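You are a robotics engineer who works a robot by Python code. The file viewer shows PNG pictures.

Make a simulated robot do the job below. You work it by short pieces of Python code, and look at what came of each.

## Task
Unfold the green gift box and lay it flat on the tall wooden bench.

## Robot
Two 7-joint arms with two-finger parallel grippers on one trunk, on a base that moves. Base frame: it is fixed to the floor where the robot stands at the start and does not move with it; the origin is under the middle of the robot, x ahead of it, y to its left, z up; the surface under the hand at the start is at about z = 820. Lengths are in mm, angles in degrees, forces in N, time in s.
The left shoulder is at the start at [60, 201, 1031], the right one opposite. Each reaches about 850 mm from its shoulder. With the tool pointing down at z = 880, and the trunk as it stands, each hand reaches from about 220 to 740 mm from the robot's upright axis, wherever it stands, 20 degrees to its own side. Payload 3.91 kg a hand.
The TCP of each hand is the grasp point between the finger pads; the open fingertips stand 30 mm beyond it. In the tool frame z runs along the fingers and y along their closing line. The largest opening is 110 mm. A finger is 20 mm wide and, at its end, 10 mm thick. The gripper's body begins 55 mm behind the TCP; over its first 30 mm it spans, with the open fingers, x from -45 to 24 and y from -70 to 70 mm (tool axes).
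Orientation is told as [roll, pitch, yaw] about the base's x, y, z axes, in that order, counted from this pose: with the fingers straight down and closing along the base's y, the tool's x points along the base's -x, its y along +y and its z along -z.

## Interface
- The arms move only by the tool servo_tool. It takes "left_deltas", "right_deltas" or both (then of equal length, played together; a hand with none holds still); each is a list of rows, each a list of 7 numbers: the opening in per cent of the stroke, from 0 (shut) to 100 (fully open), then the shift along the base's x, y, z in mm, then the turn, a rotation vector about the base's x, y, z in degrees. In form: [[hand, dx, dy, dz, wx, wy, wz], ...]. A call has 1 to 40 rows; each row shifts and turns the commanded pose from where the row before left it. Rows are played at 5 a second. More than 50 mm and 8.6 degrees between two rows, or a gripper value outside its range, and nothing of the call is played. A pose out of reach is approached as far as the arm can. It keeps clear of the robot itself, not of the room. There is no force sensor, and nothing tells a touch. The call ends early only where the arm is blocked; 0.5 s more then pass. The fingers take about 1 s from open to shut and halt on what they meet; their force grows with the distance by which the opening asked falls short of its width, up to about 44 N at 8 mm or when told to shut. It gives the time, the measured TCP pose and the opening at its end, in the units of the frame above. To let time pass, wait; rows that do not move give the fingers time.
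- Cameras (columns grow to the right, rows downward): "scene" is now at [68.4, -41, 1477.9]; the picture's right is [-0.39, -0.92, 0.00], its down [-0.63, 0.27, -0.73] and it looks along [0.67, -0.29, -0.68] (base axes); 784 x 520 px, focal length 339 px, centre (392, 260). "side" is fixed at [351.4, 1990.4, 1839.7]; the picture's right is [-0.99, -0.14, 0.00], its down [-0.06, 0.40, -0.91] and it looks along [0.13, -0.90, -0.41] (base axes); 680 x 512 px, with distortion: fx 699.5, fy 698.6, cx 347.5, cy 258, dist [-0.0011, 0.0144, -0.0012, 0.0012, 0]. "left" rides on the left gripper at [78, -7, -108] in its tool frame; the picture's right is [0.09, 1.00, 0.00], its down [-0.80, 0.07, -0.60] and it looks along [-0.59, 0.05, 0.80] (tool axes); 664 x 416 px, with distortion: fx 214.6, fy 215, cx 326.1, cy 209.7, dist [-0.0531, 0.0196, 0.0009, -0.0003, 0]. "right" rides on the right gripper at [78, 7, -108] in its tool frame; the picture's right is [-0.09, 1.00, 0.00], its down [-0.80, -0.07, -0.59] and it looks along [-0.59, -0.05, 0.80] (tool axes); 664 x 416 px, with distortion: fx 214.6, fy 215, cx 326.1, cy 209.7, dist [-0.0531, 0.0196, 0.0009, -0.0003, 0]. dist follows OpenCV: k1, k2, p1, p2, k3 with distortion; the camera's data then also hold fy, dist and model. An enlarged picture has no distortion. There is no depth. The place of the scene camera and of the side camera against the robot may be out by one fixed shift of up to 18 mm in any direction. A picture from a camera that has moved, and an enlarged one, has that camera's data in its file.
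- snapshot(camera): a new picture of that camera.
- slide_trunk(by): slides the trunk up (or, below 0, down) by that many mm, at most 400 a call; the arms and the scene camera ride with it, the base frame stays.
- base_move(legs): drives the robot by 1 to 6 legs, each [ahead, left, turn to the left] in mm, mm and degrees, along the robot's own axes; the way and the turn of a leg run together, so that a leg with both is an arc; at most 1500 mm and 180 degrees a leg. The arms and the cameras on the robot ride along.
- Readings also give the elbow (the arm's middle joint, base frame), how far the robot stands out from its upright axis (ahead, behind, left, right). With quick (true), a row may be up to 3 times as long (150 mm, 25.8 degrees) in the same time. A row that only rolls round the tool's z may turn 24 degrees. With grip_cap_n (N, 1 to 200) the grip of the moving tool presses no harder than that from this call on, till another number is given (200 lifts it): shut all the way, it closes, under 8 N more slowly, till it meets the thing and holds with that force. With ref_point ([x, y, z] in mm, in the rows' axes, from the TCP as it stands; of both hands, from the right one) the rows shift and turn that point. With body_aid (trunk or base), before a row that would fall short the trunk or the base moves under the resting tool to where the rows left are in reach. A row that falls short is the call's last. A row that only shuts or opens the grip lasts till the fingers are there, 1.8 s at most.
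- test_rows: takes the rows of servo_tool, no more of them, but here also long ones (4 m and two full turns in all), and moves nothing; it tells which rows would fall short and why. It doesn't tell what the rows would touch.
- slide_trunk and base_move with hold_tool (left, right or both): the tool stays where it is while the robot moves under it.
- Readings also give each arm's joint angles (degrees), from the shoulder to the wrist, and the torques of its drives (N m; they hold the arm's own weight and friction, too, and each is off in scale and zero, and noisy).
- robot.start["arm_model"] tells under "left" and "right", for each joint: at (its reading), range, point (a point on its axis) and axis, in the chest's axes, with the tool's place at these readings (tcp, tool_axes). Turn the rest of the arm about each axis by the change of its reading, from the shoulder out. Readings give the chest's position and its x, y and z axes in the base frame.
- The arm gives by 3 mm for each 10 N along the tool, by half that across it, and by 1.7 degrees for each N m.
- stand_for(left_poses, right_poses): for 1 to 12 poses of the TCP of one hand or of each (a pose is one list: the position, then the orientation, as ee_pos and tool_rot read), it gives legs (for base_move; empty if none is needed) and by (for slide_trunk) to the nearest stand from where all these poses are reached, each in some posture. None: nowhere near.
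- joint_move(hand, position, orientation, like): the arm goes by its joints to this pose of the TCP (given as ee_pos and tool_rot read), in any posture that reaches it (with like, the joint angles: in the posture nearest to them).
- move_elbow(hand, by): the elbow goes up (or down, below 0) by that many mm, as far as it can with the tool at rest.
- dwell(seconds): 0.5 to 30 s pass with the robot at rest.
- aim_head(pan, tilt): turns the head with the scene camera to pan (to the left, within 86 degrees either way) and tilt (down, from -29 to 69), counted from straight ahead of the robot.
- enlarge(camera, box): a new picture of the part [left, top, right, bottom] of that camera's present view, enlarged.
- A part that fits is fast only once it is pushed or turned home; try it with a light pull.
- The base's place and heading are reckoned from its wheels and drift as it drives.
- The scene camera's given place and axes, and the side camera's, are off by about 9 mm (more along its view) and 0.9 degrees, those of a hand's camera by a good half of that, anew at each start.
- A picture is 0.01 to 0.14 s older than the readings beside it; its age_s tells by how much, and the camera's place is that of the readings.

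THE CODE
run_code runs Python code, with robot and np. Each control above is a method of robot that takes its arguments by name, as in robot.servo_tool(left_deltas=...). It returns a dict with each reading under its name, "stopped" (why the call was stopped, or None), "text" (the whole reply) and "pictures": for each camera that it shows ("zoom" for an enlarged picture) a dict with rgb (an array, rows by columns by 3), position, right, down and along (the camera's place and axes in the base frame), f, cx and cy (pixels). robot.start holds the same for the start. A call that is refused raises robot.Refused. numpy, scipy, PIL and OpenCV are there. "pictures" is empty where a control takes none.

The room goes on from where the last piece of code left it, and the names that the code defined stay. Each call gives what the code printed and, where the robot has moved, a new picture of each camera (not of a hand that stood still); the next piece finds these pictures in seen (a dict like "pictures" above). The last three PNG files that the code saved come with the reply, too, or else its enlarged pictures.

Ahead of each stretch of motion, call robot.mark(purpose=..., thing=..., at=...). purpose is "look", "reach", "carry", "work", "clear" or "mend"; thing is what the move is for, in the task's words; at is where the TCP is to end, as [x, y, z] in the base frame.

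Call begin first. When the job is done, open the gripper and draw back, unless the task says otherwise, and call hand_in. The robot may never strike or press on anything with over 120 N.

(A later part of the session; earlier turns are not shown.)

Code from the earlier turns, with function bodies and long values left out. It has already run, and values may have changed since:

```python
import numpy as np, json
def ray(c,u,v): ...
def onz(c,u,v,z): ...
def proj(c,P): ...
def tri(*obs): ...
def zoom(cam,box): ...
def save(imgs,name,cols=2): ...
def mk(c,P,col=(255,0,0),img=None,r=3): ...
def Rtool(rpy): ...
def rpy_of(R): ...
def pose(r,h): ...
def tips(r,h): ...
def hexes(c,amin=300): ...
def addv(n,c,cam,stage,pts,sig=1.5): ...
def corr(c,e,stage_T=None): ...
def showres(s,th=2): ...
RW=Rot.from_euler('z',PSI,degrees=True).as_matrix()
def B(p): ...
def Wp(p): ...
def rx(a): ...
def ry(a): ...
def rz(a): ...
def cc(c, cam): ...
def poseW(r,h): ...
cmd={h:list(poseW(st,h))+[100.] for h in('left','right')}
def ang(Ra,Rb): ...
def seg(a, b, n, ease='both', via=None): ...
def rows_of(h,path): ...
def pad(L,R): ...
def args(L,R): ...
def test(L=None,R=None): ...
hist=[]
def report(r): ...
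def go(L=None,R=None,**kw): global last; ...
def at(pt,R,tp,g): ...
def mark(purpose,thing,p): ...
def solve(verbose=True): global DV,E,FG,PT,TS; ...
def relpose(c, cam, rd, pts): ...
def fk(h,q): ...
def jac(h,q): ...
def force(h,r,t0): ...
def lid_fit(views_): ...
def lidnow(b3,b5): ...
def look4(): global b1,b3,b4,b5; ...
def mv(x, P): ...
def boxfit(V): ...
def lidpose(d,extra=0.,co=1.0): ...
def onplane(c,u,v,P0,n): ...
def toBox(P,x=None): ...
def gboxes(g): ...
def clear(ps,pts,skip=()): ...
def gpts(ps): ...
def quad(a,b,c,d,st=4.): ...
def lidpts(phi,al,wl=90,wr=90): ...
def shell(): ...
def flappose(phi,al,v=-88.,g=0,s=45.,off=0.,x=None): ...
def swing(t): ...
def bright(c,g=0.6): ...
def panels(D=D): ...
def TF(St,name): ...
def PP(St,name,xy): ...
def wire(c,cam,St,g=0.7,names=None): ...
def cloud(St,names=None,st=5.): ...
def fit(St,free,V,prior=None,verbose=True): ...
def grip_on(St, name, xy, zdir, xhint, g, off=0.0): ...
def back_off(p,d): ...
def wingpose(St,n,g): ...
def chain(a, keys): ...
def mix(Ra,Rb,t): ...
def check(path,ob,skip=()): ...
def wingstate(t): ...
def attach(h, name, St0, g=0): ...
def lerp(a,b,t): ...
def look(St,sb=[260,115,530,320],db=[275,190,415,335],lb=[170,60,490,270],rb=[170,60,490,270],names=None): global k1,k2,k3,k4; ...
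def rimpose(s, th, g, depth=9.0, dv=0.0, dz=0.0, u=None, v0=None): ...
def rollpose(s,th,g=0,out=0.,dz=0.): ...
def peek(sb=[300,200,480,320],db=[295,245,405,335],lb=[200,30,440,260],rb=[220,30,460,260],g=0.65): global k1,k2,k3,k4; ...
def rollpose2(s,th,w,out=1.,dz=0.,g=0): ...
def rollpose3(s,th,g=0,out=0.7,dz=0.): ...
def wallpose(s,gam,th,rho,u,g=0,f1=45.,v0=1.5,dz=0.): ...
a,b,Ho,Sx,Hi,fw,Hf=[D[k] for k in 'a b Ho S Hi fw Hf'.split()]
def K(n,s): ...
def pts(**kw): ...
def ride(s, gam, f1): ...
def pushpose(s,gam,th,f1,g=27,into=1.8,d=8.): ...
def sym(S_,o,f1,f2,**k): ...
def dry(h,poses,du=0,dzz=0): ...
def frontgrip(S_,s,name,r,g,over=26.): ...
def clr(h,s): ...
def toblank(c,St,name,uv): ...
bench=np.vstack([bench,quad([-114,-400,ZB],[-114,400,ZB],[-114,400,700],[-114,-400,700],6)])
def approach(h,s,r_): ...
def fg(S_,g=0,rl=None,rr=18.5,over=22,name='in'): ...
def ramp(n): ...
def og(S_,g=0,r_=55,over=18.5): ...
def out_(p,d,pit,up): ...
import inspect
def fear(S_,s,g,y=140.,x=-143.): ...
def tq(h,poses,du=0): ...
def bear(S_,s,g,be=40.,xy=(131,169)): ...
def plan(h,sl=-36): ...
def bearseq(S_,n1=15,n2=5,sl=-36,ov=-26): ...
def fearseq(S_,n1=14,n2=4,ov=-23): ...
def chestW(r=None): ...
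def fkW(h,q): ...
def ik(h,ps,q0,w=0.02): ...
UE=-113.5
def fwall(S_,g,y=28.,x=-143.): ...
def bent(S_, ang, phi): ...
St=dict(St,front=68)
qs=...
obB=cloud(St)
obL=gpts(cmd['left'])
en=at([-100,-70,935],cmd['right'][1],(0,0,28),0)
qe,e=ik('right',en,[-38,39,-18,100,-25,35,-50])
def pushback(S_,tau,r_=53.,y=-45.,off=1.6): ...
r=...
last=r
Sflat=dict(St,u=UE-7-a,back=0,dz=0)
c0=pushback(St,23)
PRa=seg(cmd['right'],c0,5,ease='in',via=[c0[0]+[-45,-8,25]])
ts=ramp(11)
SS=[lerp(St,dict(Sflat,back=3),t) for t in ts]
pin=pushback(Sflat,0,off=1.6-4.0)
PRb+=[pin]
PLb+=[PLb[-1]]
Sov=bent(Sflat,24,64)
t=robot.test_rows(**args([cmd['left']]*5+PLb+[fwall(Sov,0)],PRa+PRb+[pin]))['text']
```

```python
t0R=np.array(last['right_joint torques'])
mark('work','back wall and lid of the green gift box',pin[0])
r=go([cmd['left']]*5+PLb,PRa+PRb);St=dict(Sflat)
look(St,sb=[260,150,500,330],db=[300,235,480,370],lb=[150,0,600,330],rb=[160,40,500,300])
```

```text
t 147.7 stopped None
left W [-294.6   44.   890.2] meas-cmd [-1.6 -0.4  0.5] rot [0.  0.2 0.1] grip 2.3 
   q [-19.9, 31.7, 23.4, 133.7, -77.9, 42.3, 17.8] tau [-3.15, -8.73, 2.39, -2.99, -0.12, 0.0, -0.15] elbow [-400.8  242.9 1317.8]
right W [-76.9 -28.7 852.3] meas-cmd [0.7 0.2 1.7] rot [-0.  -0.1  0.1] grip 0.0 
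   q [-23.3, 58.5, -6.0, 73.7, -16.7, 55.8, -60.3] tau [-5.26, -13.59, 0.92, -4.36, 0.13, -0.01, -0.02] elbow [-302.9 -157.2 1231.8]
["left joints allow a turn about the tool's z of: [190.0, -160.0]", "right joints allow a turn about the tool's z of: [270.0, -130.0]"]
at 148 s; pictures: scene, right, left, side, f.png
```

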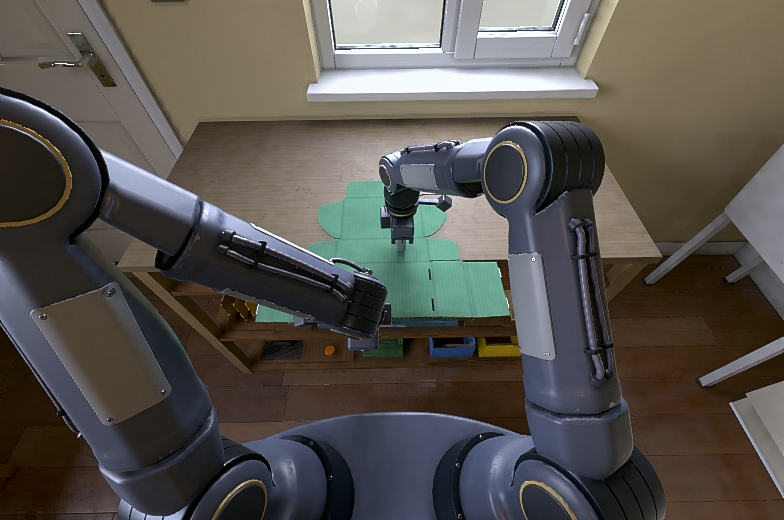

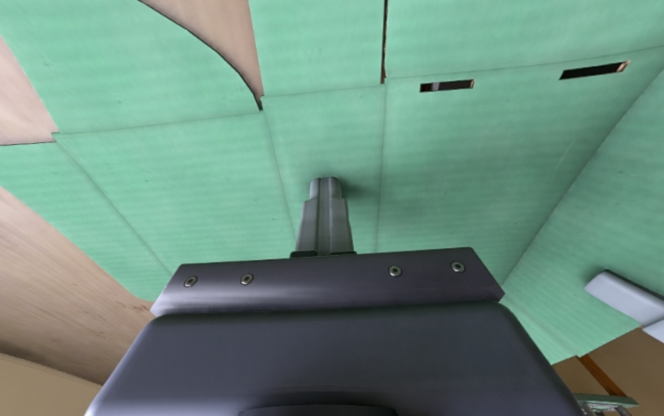

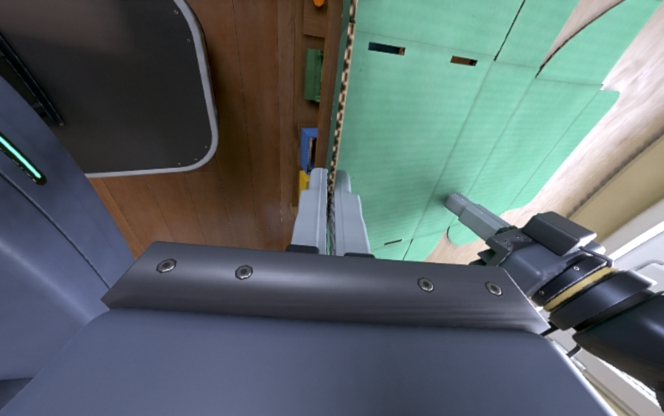

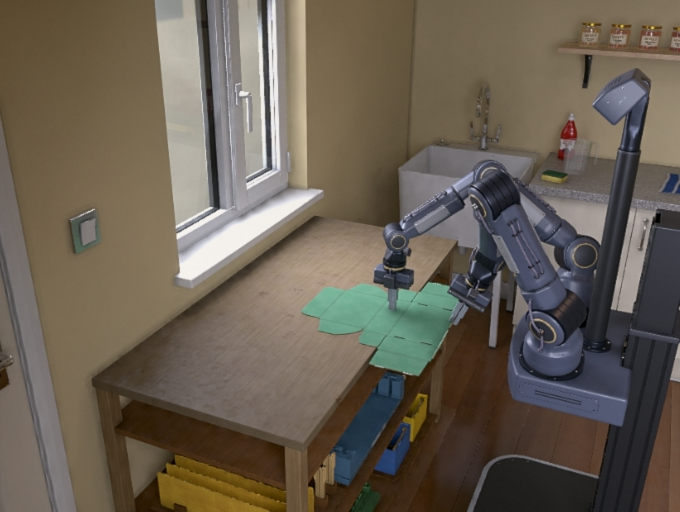

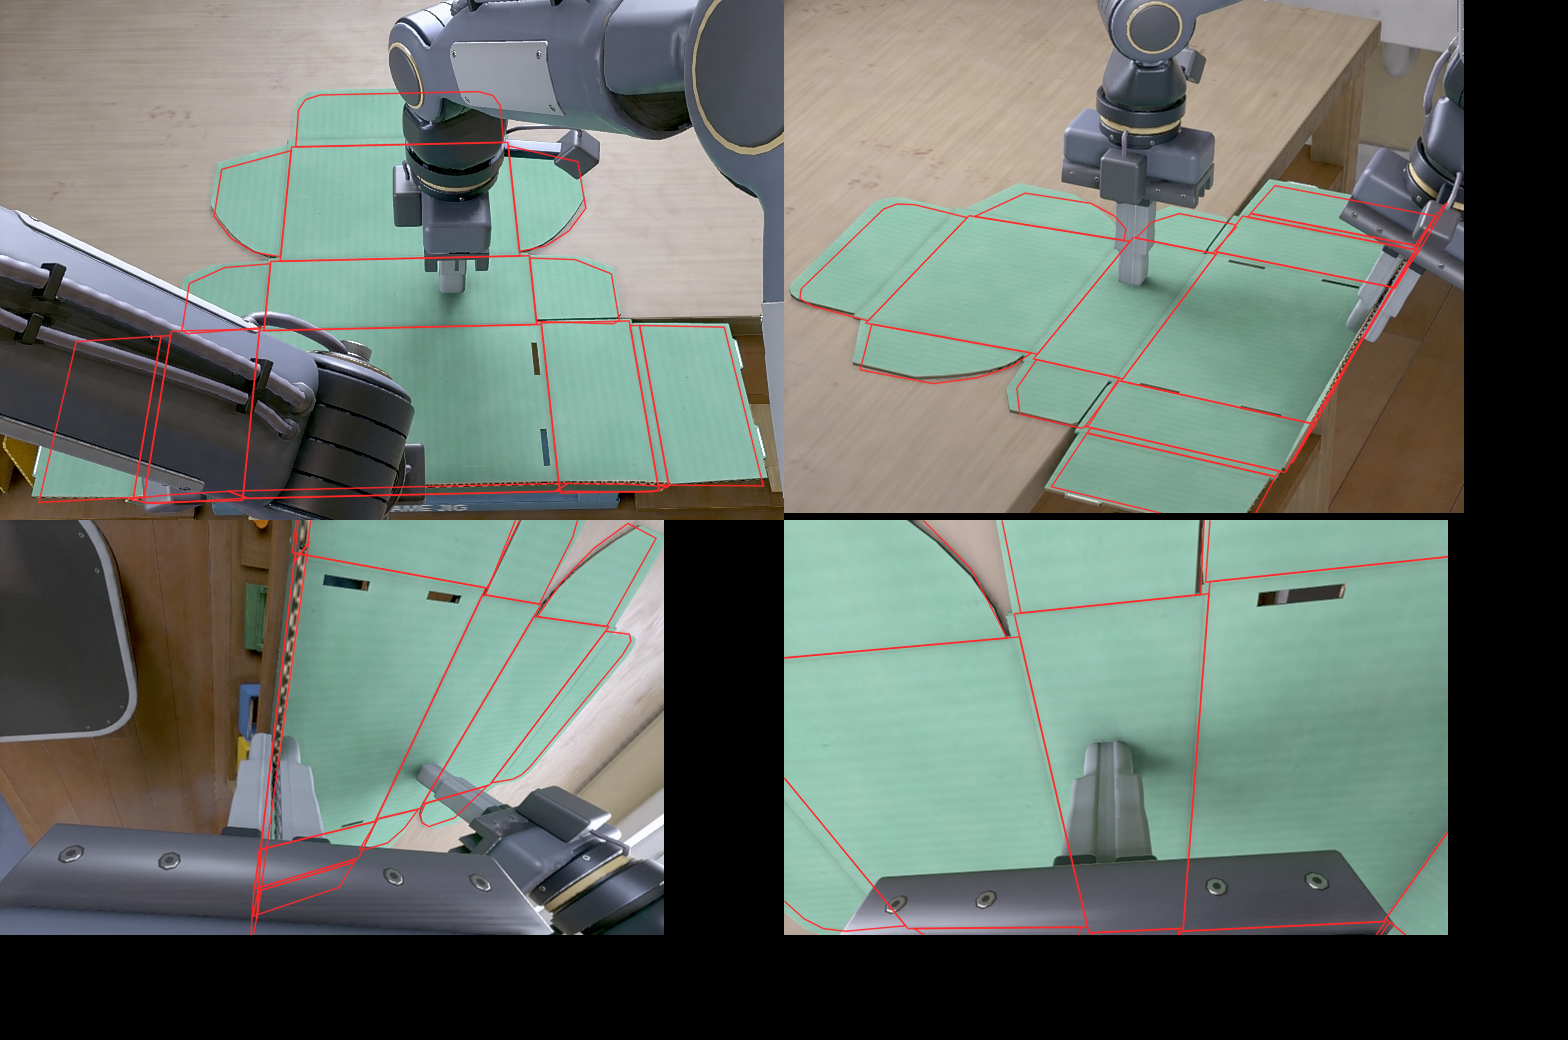

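```python
pin2=[pin[0]+[0,0,-2.5],pin[1],0]
ts=ramp(6);SB=[bent(Sflat,24*t,68-4*t) for t in ts]
mark('work','back wall crease of the green gift box',fwall(SB[-1],0)[0])
r=go([fwall(s_,0) for s_ in SB],[pin2]*6);St=dict(SB[-1])
look(St,sb=[260,150,500,350],db=[300,245,490,390],lb=[150,0,600,330],rb=[160,0,660,330])
```

```text
t 149.3 stopped None
left W [-286.7   42.6  829.5] meas-cmd [-2.  -1.8  1.3] rot [-0.2  0.3 -0.2] grip 2.3 
   q [-21.3, 45.0, 16.6, 135.4, -105.6, 43.1, 42.9] tau [-3.31, -11.35, 2.13, -1.72, -0.33, 0.29, -0.28] elbow [-342.8  202.1 1283.2]
right W [-76.8 -28.6 852.3] meas-cmd [0.8 0.3 4.2] rot [-0.1 -0.2  0. ] grip 0.0 
   q [-23.3, 58.6, -6.0, 73.6, -16.7, 55.9, -60.3] tau [-4.29, -11.08, 0.74, -2.74, 0.14, -0.45, -0.05] elbow [-302.9 -157.2 1231.8]
["left joints allow a turn about the tool's z of: [280.0, -140.0]", "right joints allow a turn about the tool's z of: [270.0, -130.0]"]
at 149 s; pictures: scene, left, side, f.png
```

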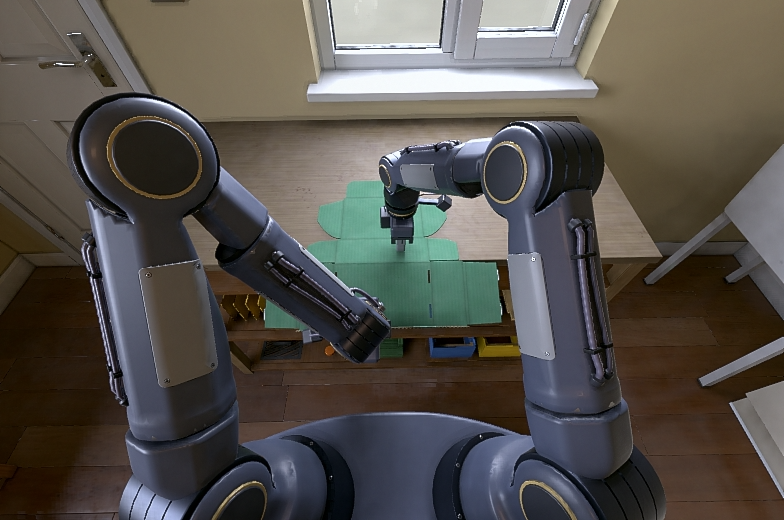

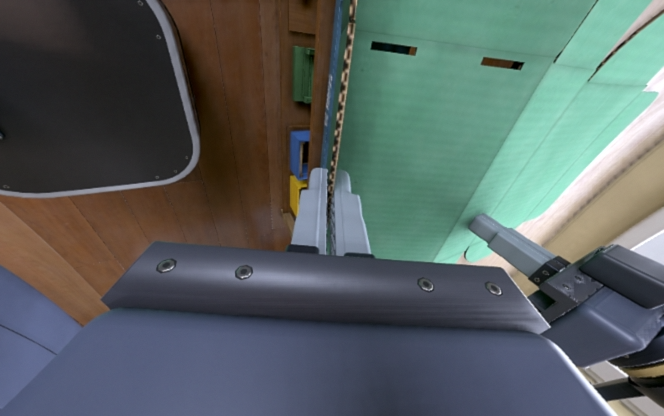

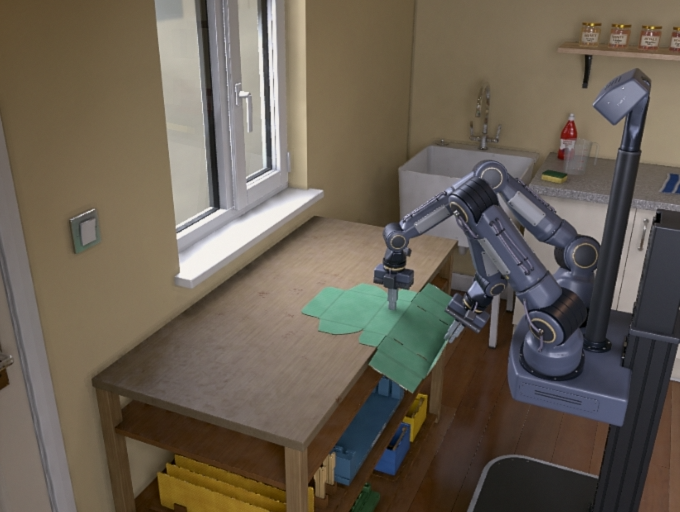

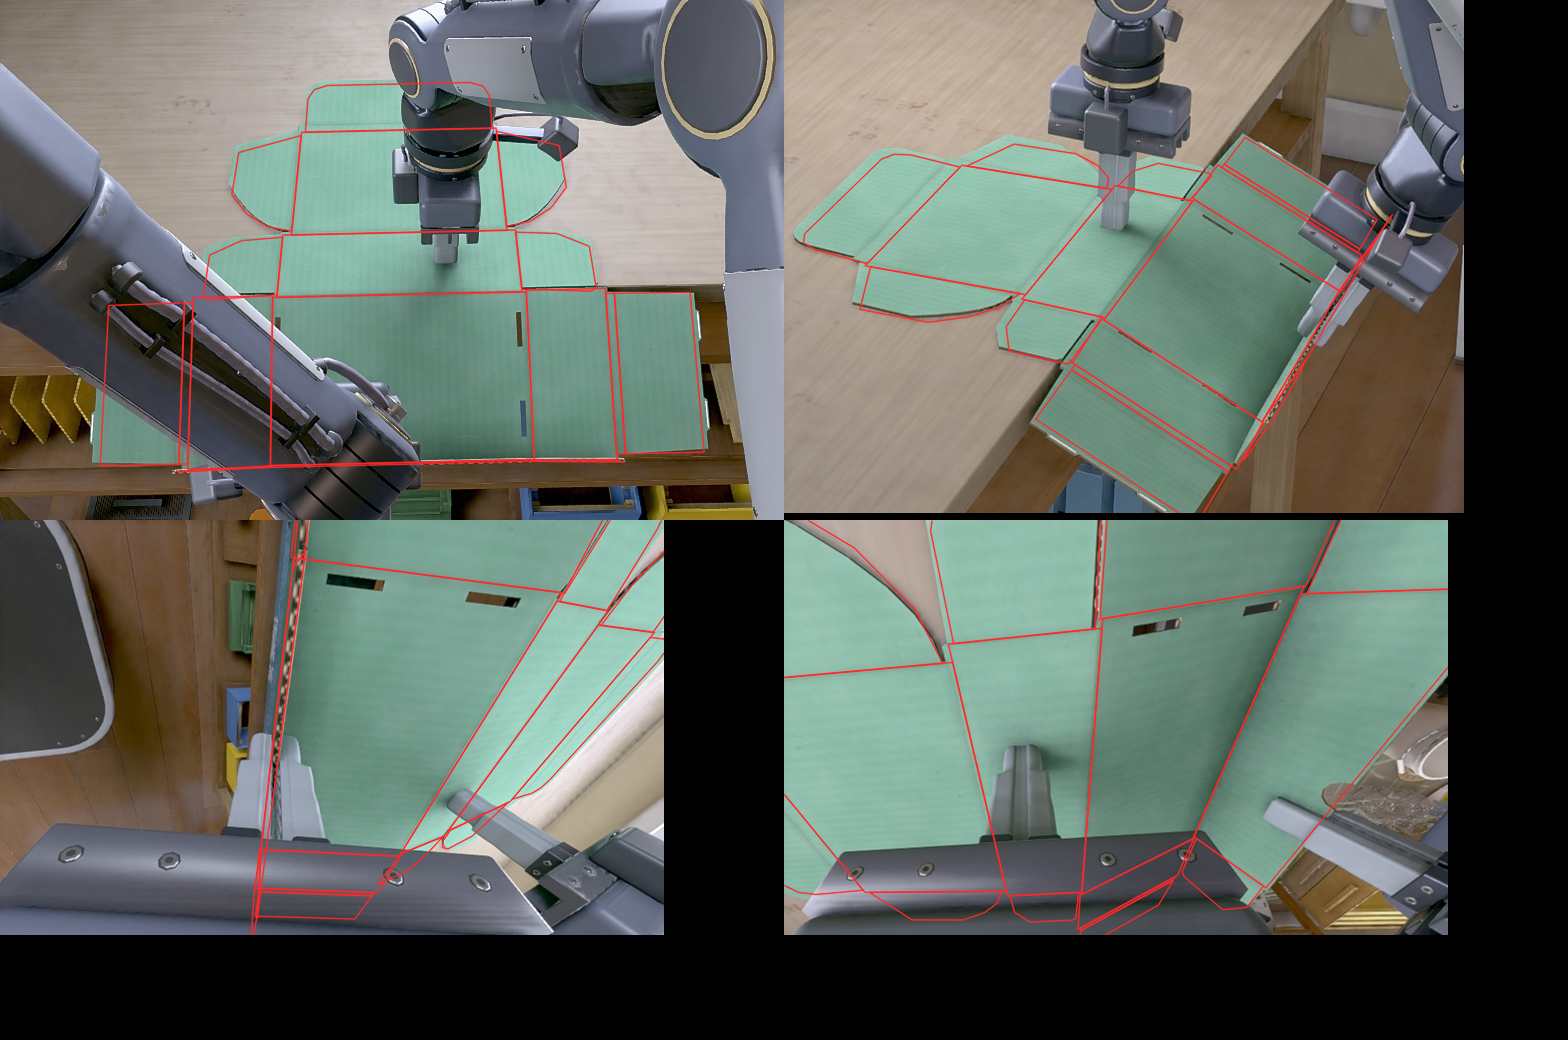

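```python
ts=ramp(5);SB2=[bent(Sflat,24*(1-t),64+4*t) for t in ts]
lift=[pin[0]+[0,-6,20],pin[1],0]
PL=[fwall(s_,0) for s_ in SB2];PL+=[PL[-1]]
PR=[pin2]*4+[[pin[0]+[0,0,5],pin[1],0],lift]
mark('work','back wall crease of the green gift box',PL[-1][0])
r=go(PL,PR);St=dict(Sflat)
look(St,sb=[260,150,500,330],db=[290,255,430,360],lb=[380,0,664,280],rb=[0,0,500,330])
```

```text
t 150.8 stopped None
left W [-294.    44.2  890.6] meas-cmd [-1.  -0.2  0.9] rot [-0.1  0.  -0.1] grip 2.3 
   q [-20.8, 31.1, 22.3, 134.0, -77.7, 41.4, 17.5] tau [-3.22, -8.93, 1.94, -2.91, -0.36, 0.1, -0.03] elbow [-403.1  239.1 1322. ]
right W [-78.4 -35.7 870.5] meas-cmd [-0.9 -0.8 -0.1] rot [0.  0.  0.1] grip 0.0 
   q [-23.3, 56.2, -5.8, 74.1, -16.7, 57.7, -60.9] tau [-5.32, -15.22, 1.1, -5.76, 0.04, 0.09, -0.05] elbow [-314.7 -164.4 1240.6]
["left joints allow a turn about the tool's z of: [190.0, -160.0]", "right joints allow a turn about the tool's z of: [270.0, -130.0]"]
at 151 s; pictures: scene, right, left, side, f.png
```

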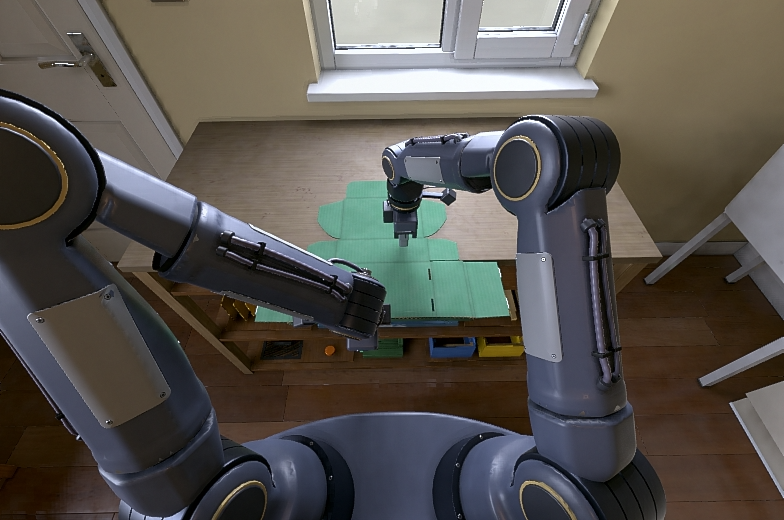

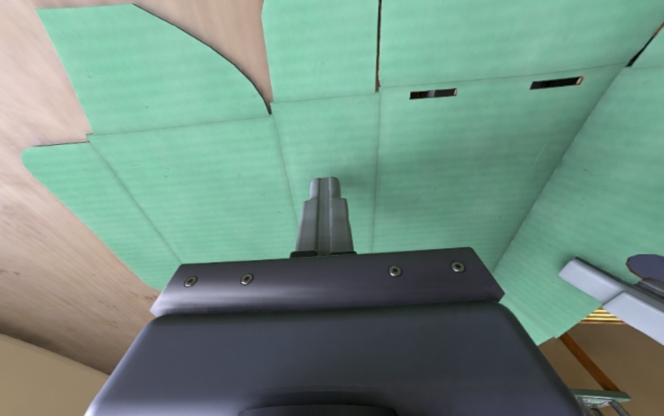

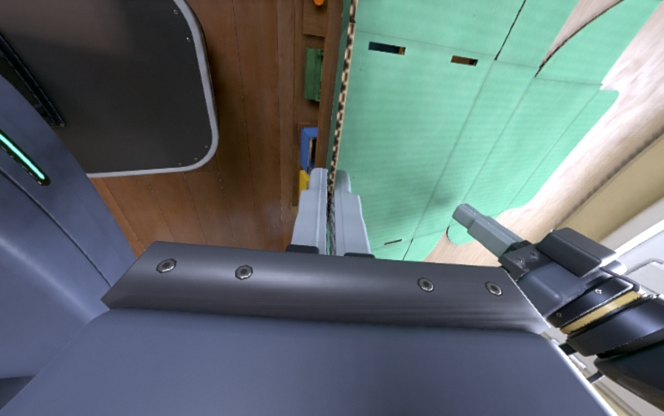

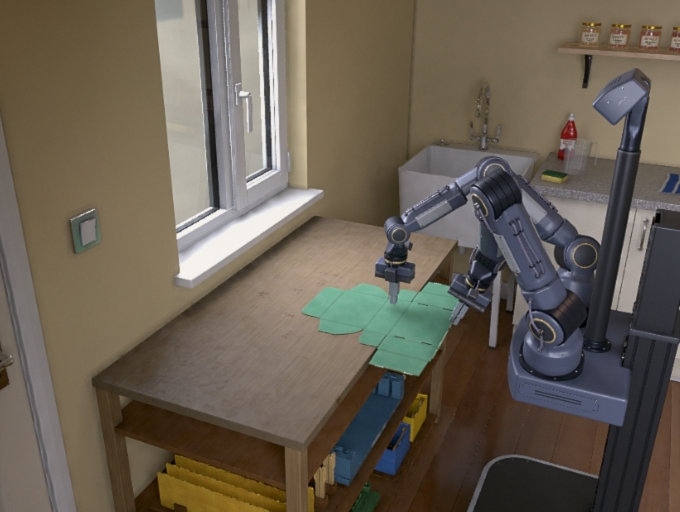

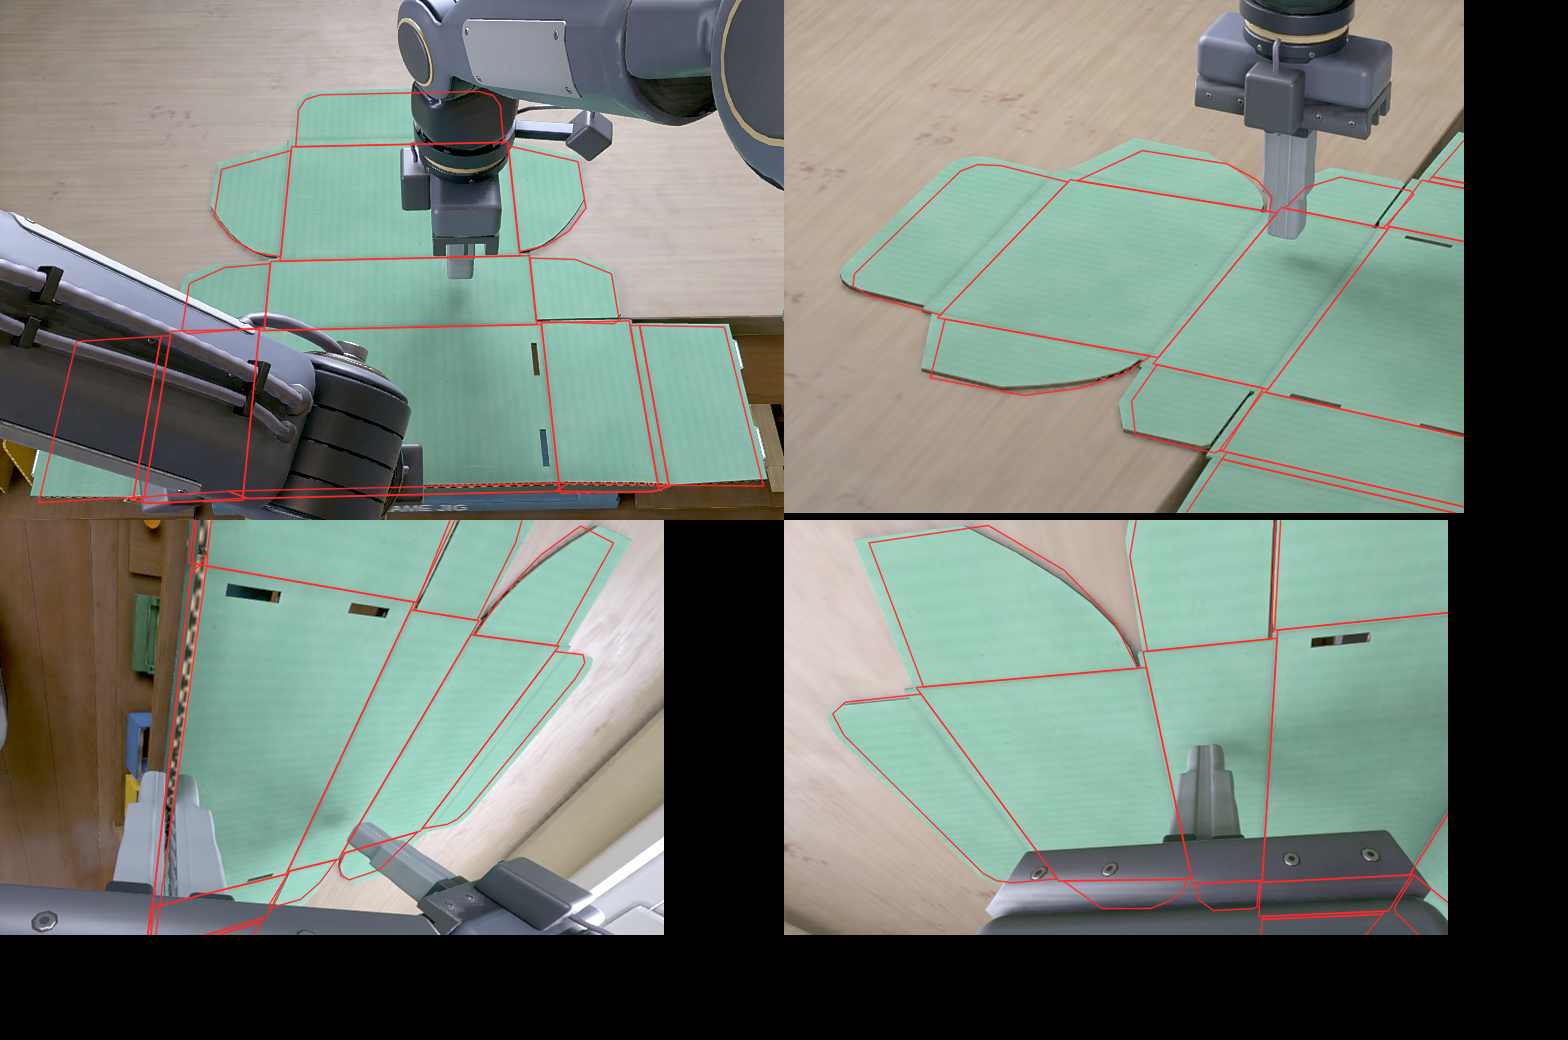

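```python
ka=zoom('side',[350,335,430,385]);kb=zoom('side',[410,270,470,315]);kc=zoom('scene',[450,245,520,300]);kd=zoom('right',[300,0,560,120]);
save([bright(k,.7) for k in(ka,kb,kc)]+[wire(ka,'side',dict(St,stripL=0,inL=0))],'f.png')
```

```text
at 151 s; pictures: f.png
```

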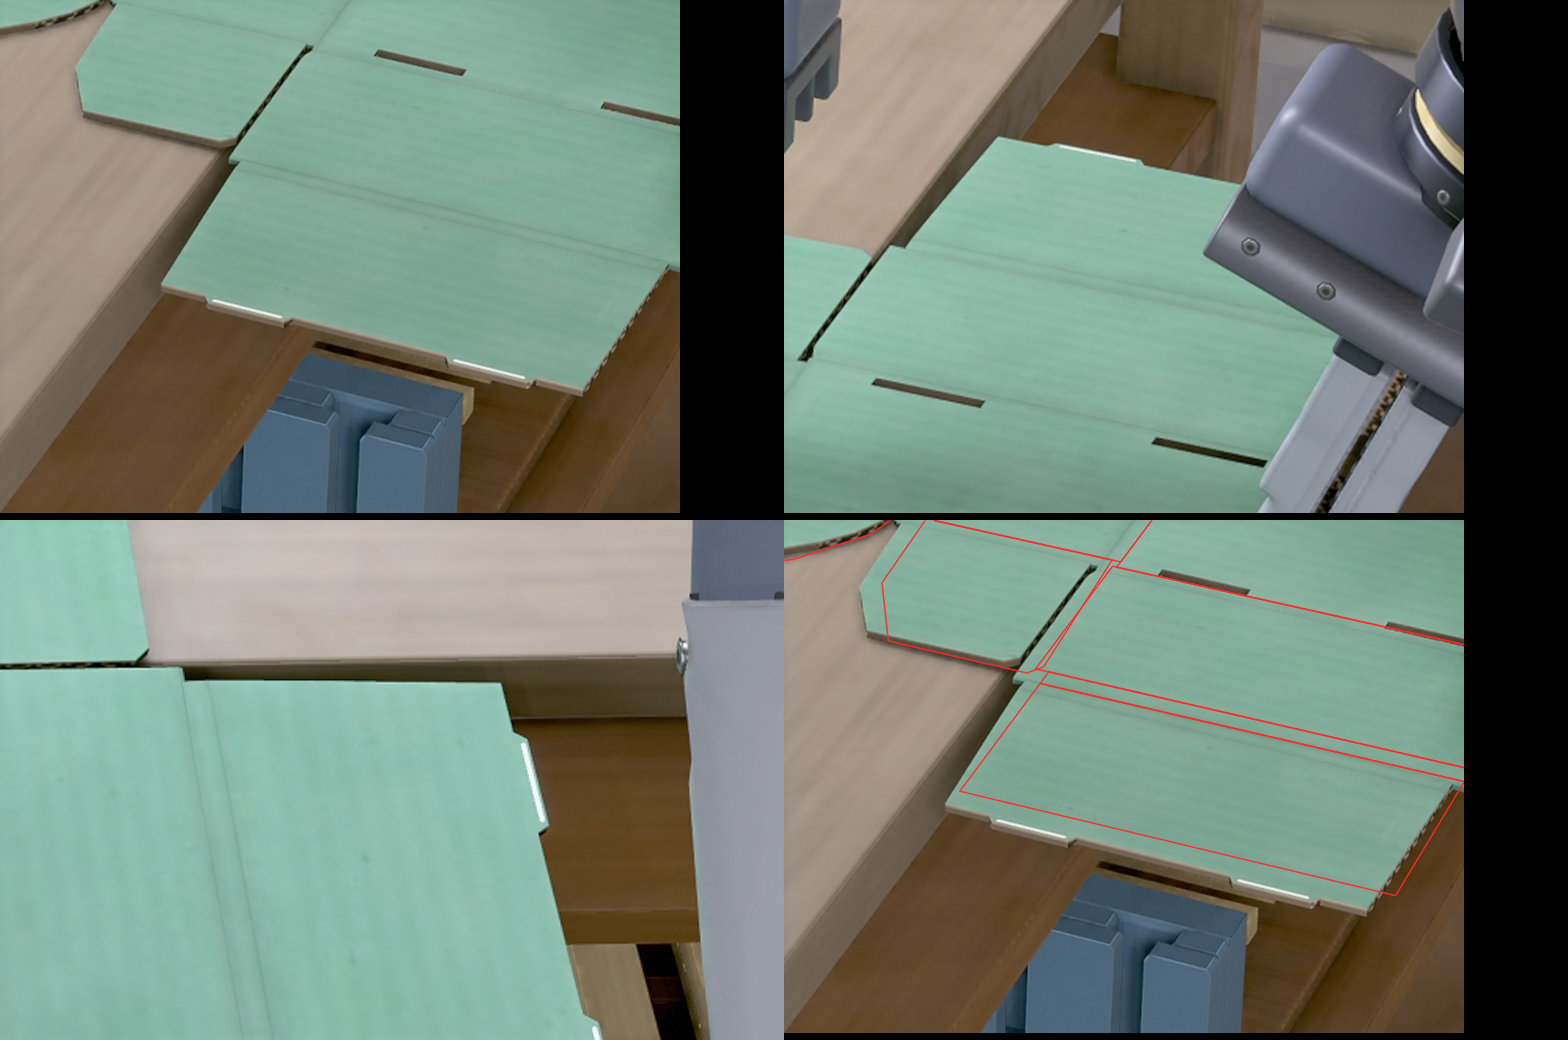

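```python
Sfr=dict(Sflat,u=UE-7+a,front=60,dz=0)
k1_=fwall(dict(Sflat,u=Sflat['u']+3,dz=27,front=61),0)
k2_=fwall(dict(Sflat,u=Sflat['u']+45,dz=32,front=60),0)
k3_=fwall(dict(Sfr,u=Sfr['u']-25,dz=14),0)
k4_=fwall(Sfr,0)
PL=chain(cmd['left'],[(k1_,3),(k2_,2),(k3_,3),(k4_,3)])
Rp_=pin[1]
pinF=[np.array([-79.,-76,852.3-6.5]),Rp_,0]
PR=chain(cmd['right'],[([np.array([-78.,-52,902]),Rp_,0],3),([np.array([-78.,-72,905]),Rp_,0],3),([np.array([-79.,-76,880]),Rp_,0],3),([np.array([-79.,-76,858]),Rp_,0],2),(pinF,2)])
PL=PL+[PL[-1]]*2
print([np.round(p[0]) for p in PL]);print([clear(p,gpts(q))[0] for p,q in zip(PR,PL)])
def pushfront(S_,th,g,R,r_=45.,y=28.):
    # tip edge of the inner finger's pad on the front wall's inner face
    s_=dict(S_,front=th);sy=np.sign(R[0,1])
    return at(PP(s_,'front',(-a-r_,y))+1.6*TF(s_,'front')[0][:,2],R,(0,sy*g*1.102/2,26.5),g)
Rf=k4_[1];Rq=fwall(dict(Sfr,front=67),0)[1]
ts=ramp(9)
PF=[pushfront(Sfr,60-83*t,min(45,8+i*10),mix(Rf,Rq,t),r_=43.5+3*t) for i,t in enumerate(ts)]
print([np.round(p[0]) for p in PF],[clear(p,np.vstack([bench,gpts(pinF)]))[0] for p in PF])
test(PL+PF,PR)
```

```text
[array([-296.,   44.,  900.]), array([-298.,   44.,  908.]), array([-298.,   44.,  913.]), array([-283.,   44.,  916.]), array([-257.,   44.,  917.]), array([-230.,   44.,  914.]), array([-201.,   44.,  906.]), array([-180.,   44.,  899.]), array([-168.,   44.,  894.]), array([-159.,   44.,  890.]), array([-155.,   44.,  885.]), array([-155.,   44.,  885.]), array([-155.,   44.,  885.])]
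[113.5, 119.5, 124.9, 115.4, 98.8, 83.9, 73.0, 63.8, 57.7, 54.1, 53.1, 53.1, 53.1]
[array([-161.,   44.,  883.]), array([-172.,   45.,  875.]), array([-182.,   45.,  867.]), array([-192.,   45.,  859.]), array([-198.,   45.,  850.]), array([-200.,   45.,  842.]), array([-200.,   45.,  835.]), array([-198.,   45.,  827.]), array([-197.,   45.,  823.])] [45.8, 45.1, 44.4, 43.6, 43.0, 42.4, 42.1, 40.9, 39.7]
left_deltas 22 max step 29.9 2.3
right_deltas 22 max step 15.5 0.0
every row is in reach
at 151 s; pictures: scene, side
```

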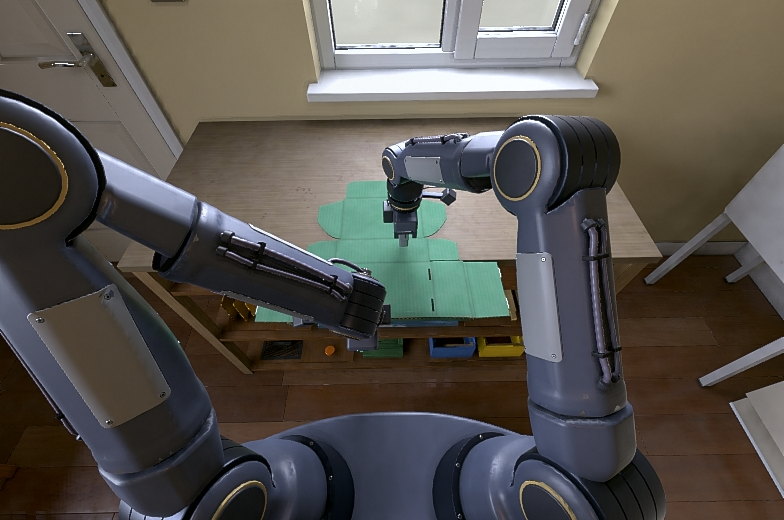

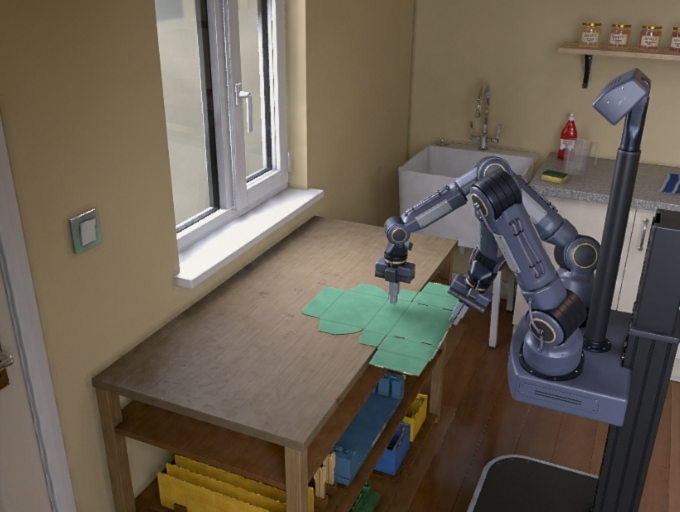

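```python
mark('carry','green gift box',PL[-1][0])
r=go(PL[:3],PR[:3]);St=dict(Sflat,u=Sflat['u']+3,dz=27,front=61)
ka=zoom('side',[350,325,430,375]);kb=zoom('side',[410,262,470,307]);kc=zoom('scene',[450,240,520,295]);kd=zoom('side',[290,255,480,380])
save([bright(k,.7) for k in(ka,kb,kc)]+[wire(kd,'side',St)],'f.png')
```

```text
t 151.9 stopped None
left W [-298.4   44.1  914. ] meas-cmd [-0.7 -0.4  1. ] rot [ 0.   0.1 -0.4] grip 2.3 
   q [-24.8, 26.9, 22.9, 137.2, -82.2, 44.2, 24.5] tau [-2.94, -8.16, 1.86, -3.48, -0.51, 0.3, -0.05] elbow [-425.6  243.2 1335.1]
right W [-77.6 -52.2 902.8] meas-cmd [ 0.4 -0.2  0.8] rot [0.  0.  0.1] grip 0.0 
   q [-22.6, 52.1, -5.6, 74.3, -16.7, 61.3, -62.6] tau [-5.78, -15.35, 1.11, -5.43, 0.0, 0.09, -0.04] elbow [-324.  -175.8 1261.3]
["left joints allow a turn about the tool's z of: [190.0, -150.0]", "right joints allow a turn about the tool's z of: [270.0, -130.0]"]
at 152 s; pictures: scene, right, left, side, f.png
```

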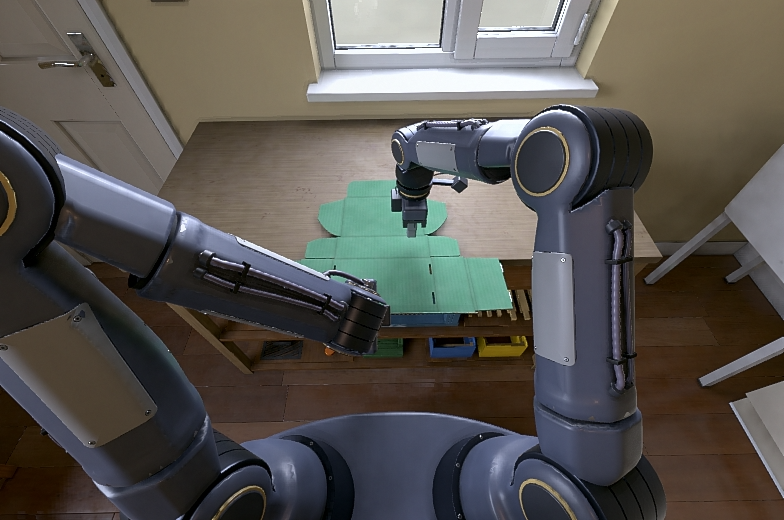

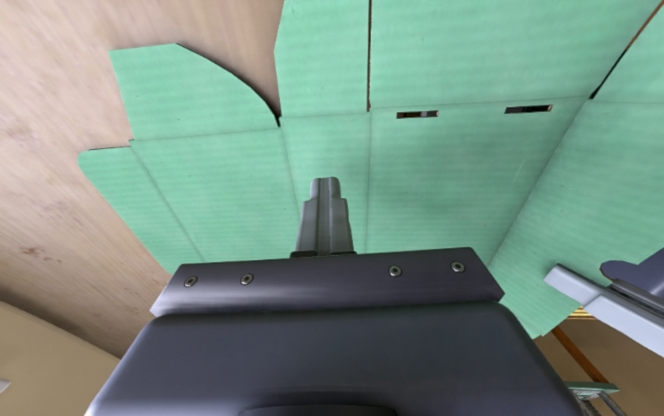

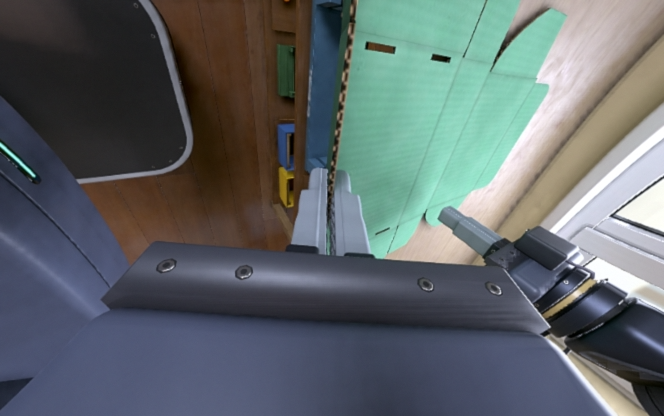

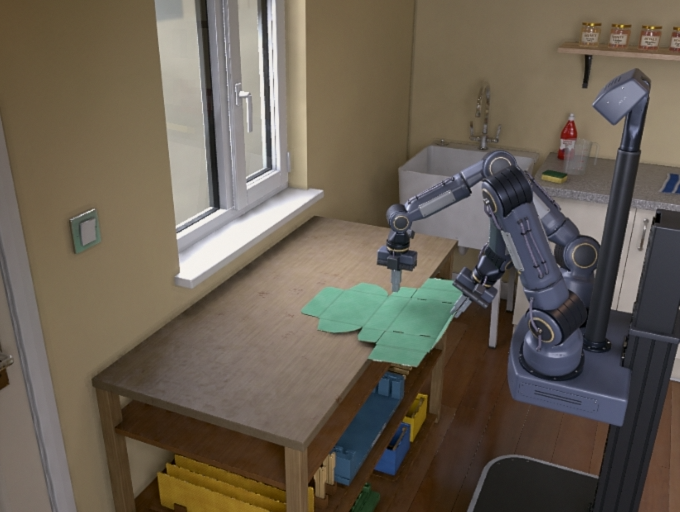

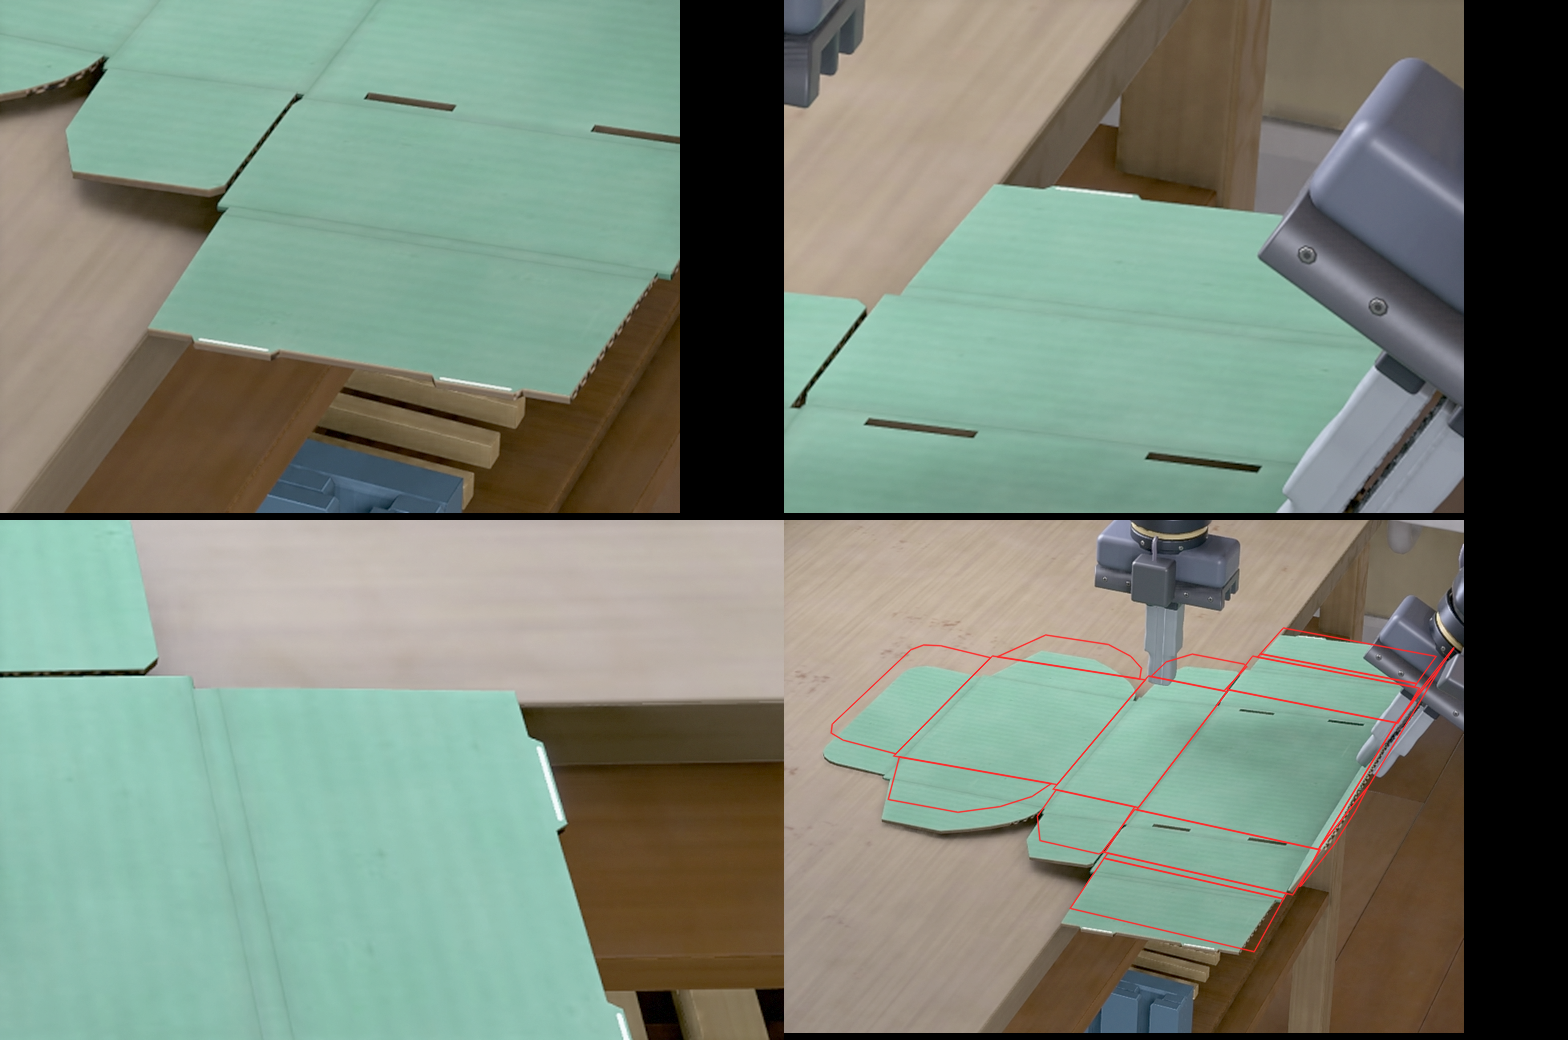

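```python
r=go(PL[3:],PR[3:]);St=dict(Sfr,lid=0,tuck=2,wingL=0,wingR=0,bearL=0,bearR=0,stripL=0,stripR=0,inL=0,inR=0)
look(St,sb=[250,130,510,310],db=[250,235,450,370],lb=[150,0,664,330],rb=[100,0,600,330])
```

```text
t 154.2 stopped None
left W [-156.9   43.6  885.5] meas-cmd [-1.6 -0.9  0.1] rot [-0.1  0.  -0.4] grip 2.3 
   q [-15.3, 40.0, 14.5, 115.8, -88.1, 37.9, 9.0] tau [-4.6, -12.91, 3.07, -3.4, -0.16, 0.26, -0.14] elbow [-357.   236.5 1293.9]
right W [-80.4 -75.9 852.8] meas-cmd [-1.4  0.1  7. ] rot [-0.  -0.1  0.1] grip 0.0 
   q [-18.8, 54.9, -6.0, 78.0, -18.0, 53.8, -64.1] tau [-2.19, -8.1, -0.27, -3.41, -0.33, -1.23, -0.05] elbow [-305.9 -185.2 1242.4]
["left joints allow a turn about the tool's z of: [180.0, -160.0]", "right joints allow a turn about the tool's z of: [280.0, -130.0]"]
at 154 s; pictures: scene, right, left, side, f.png
```

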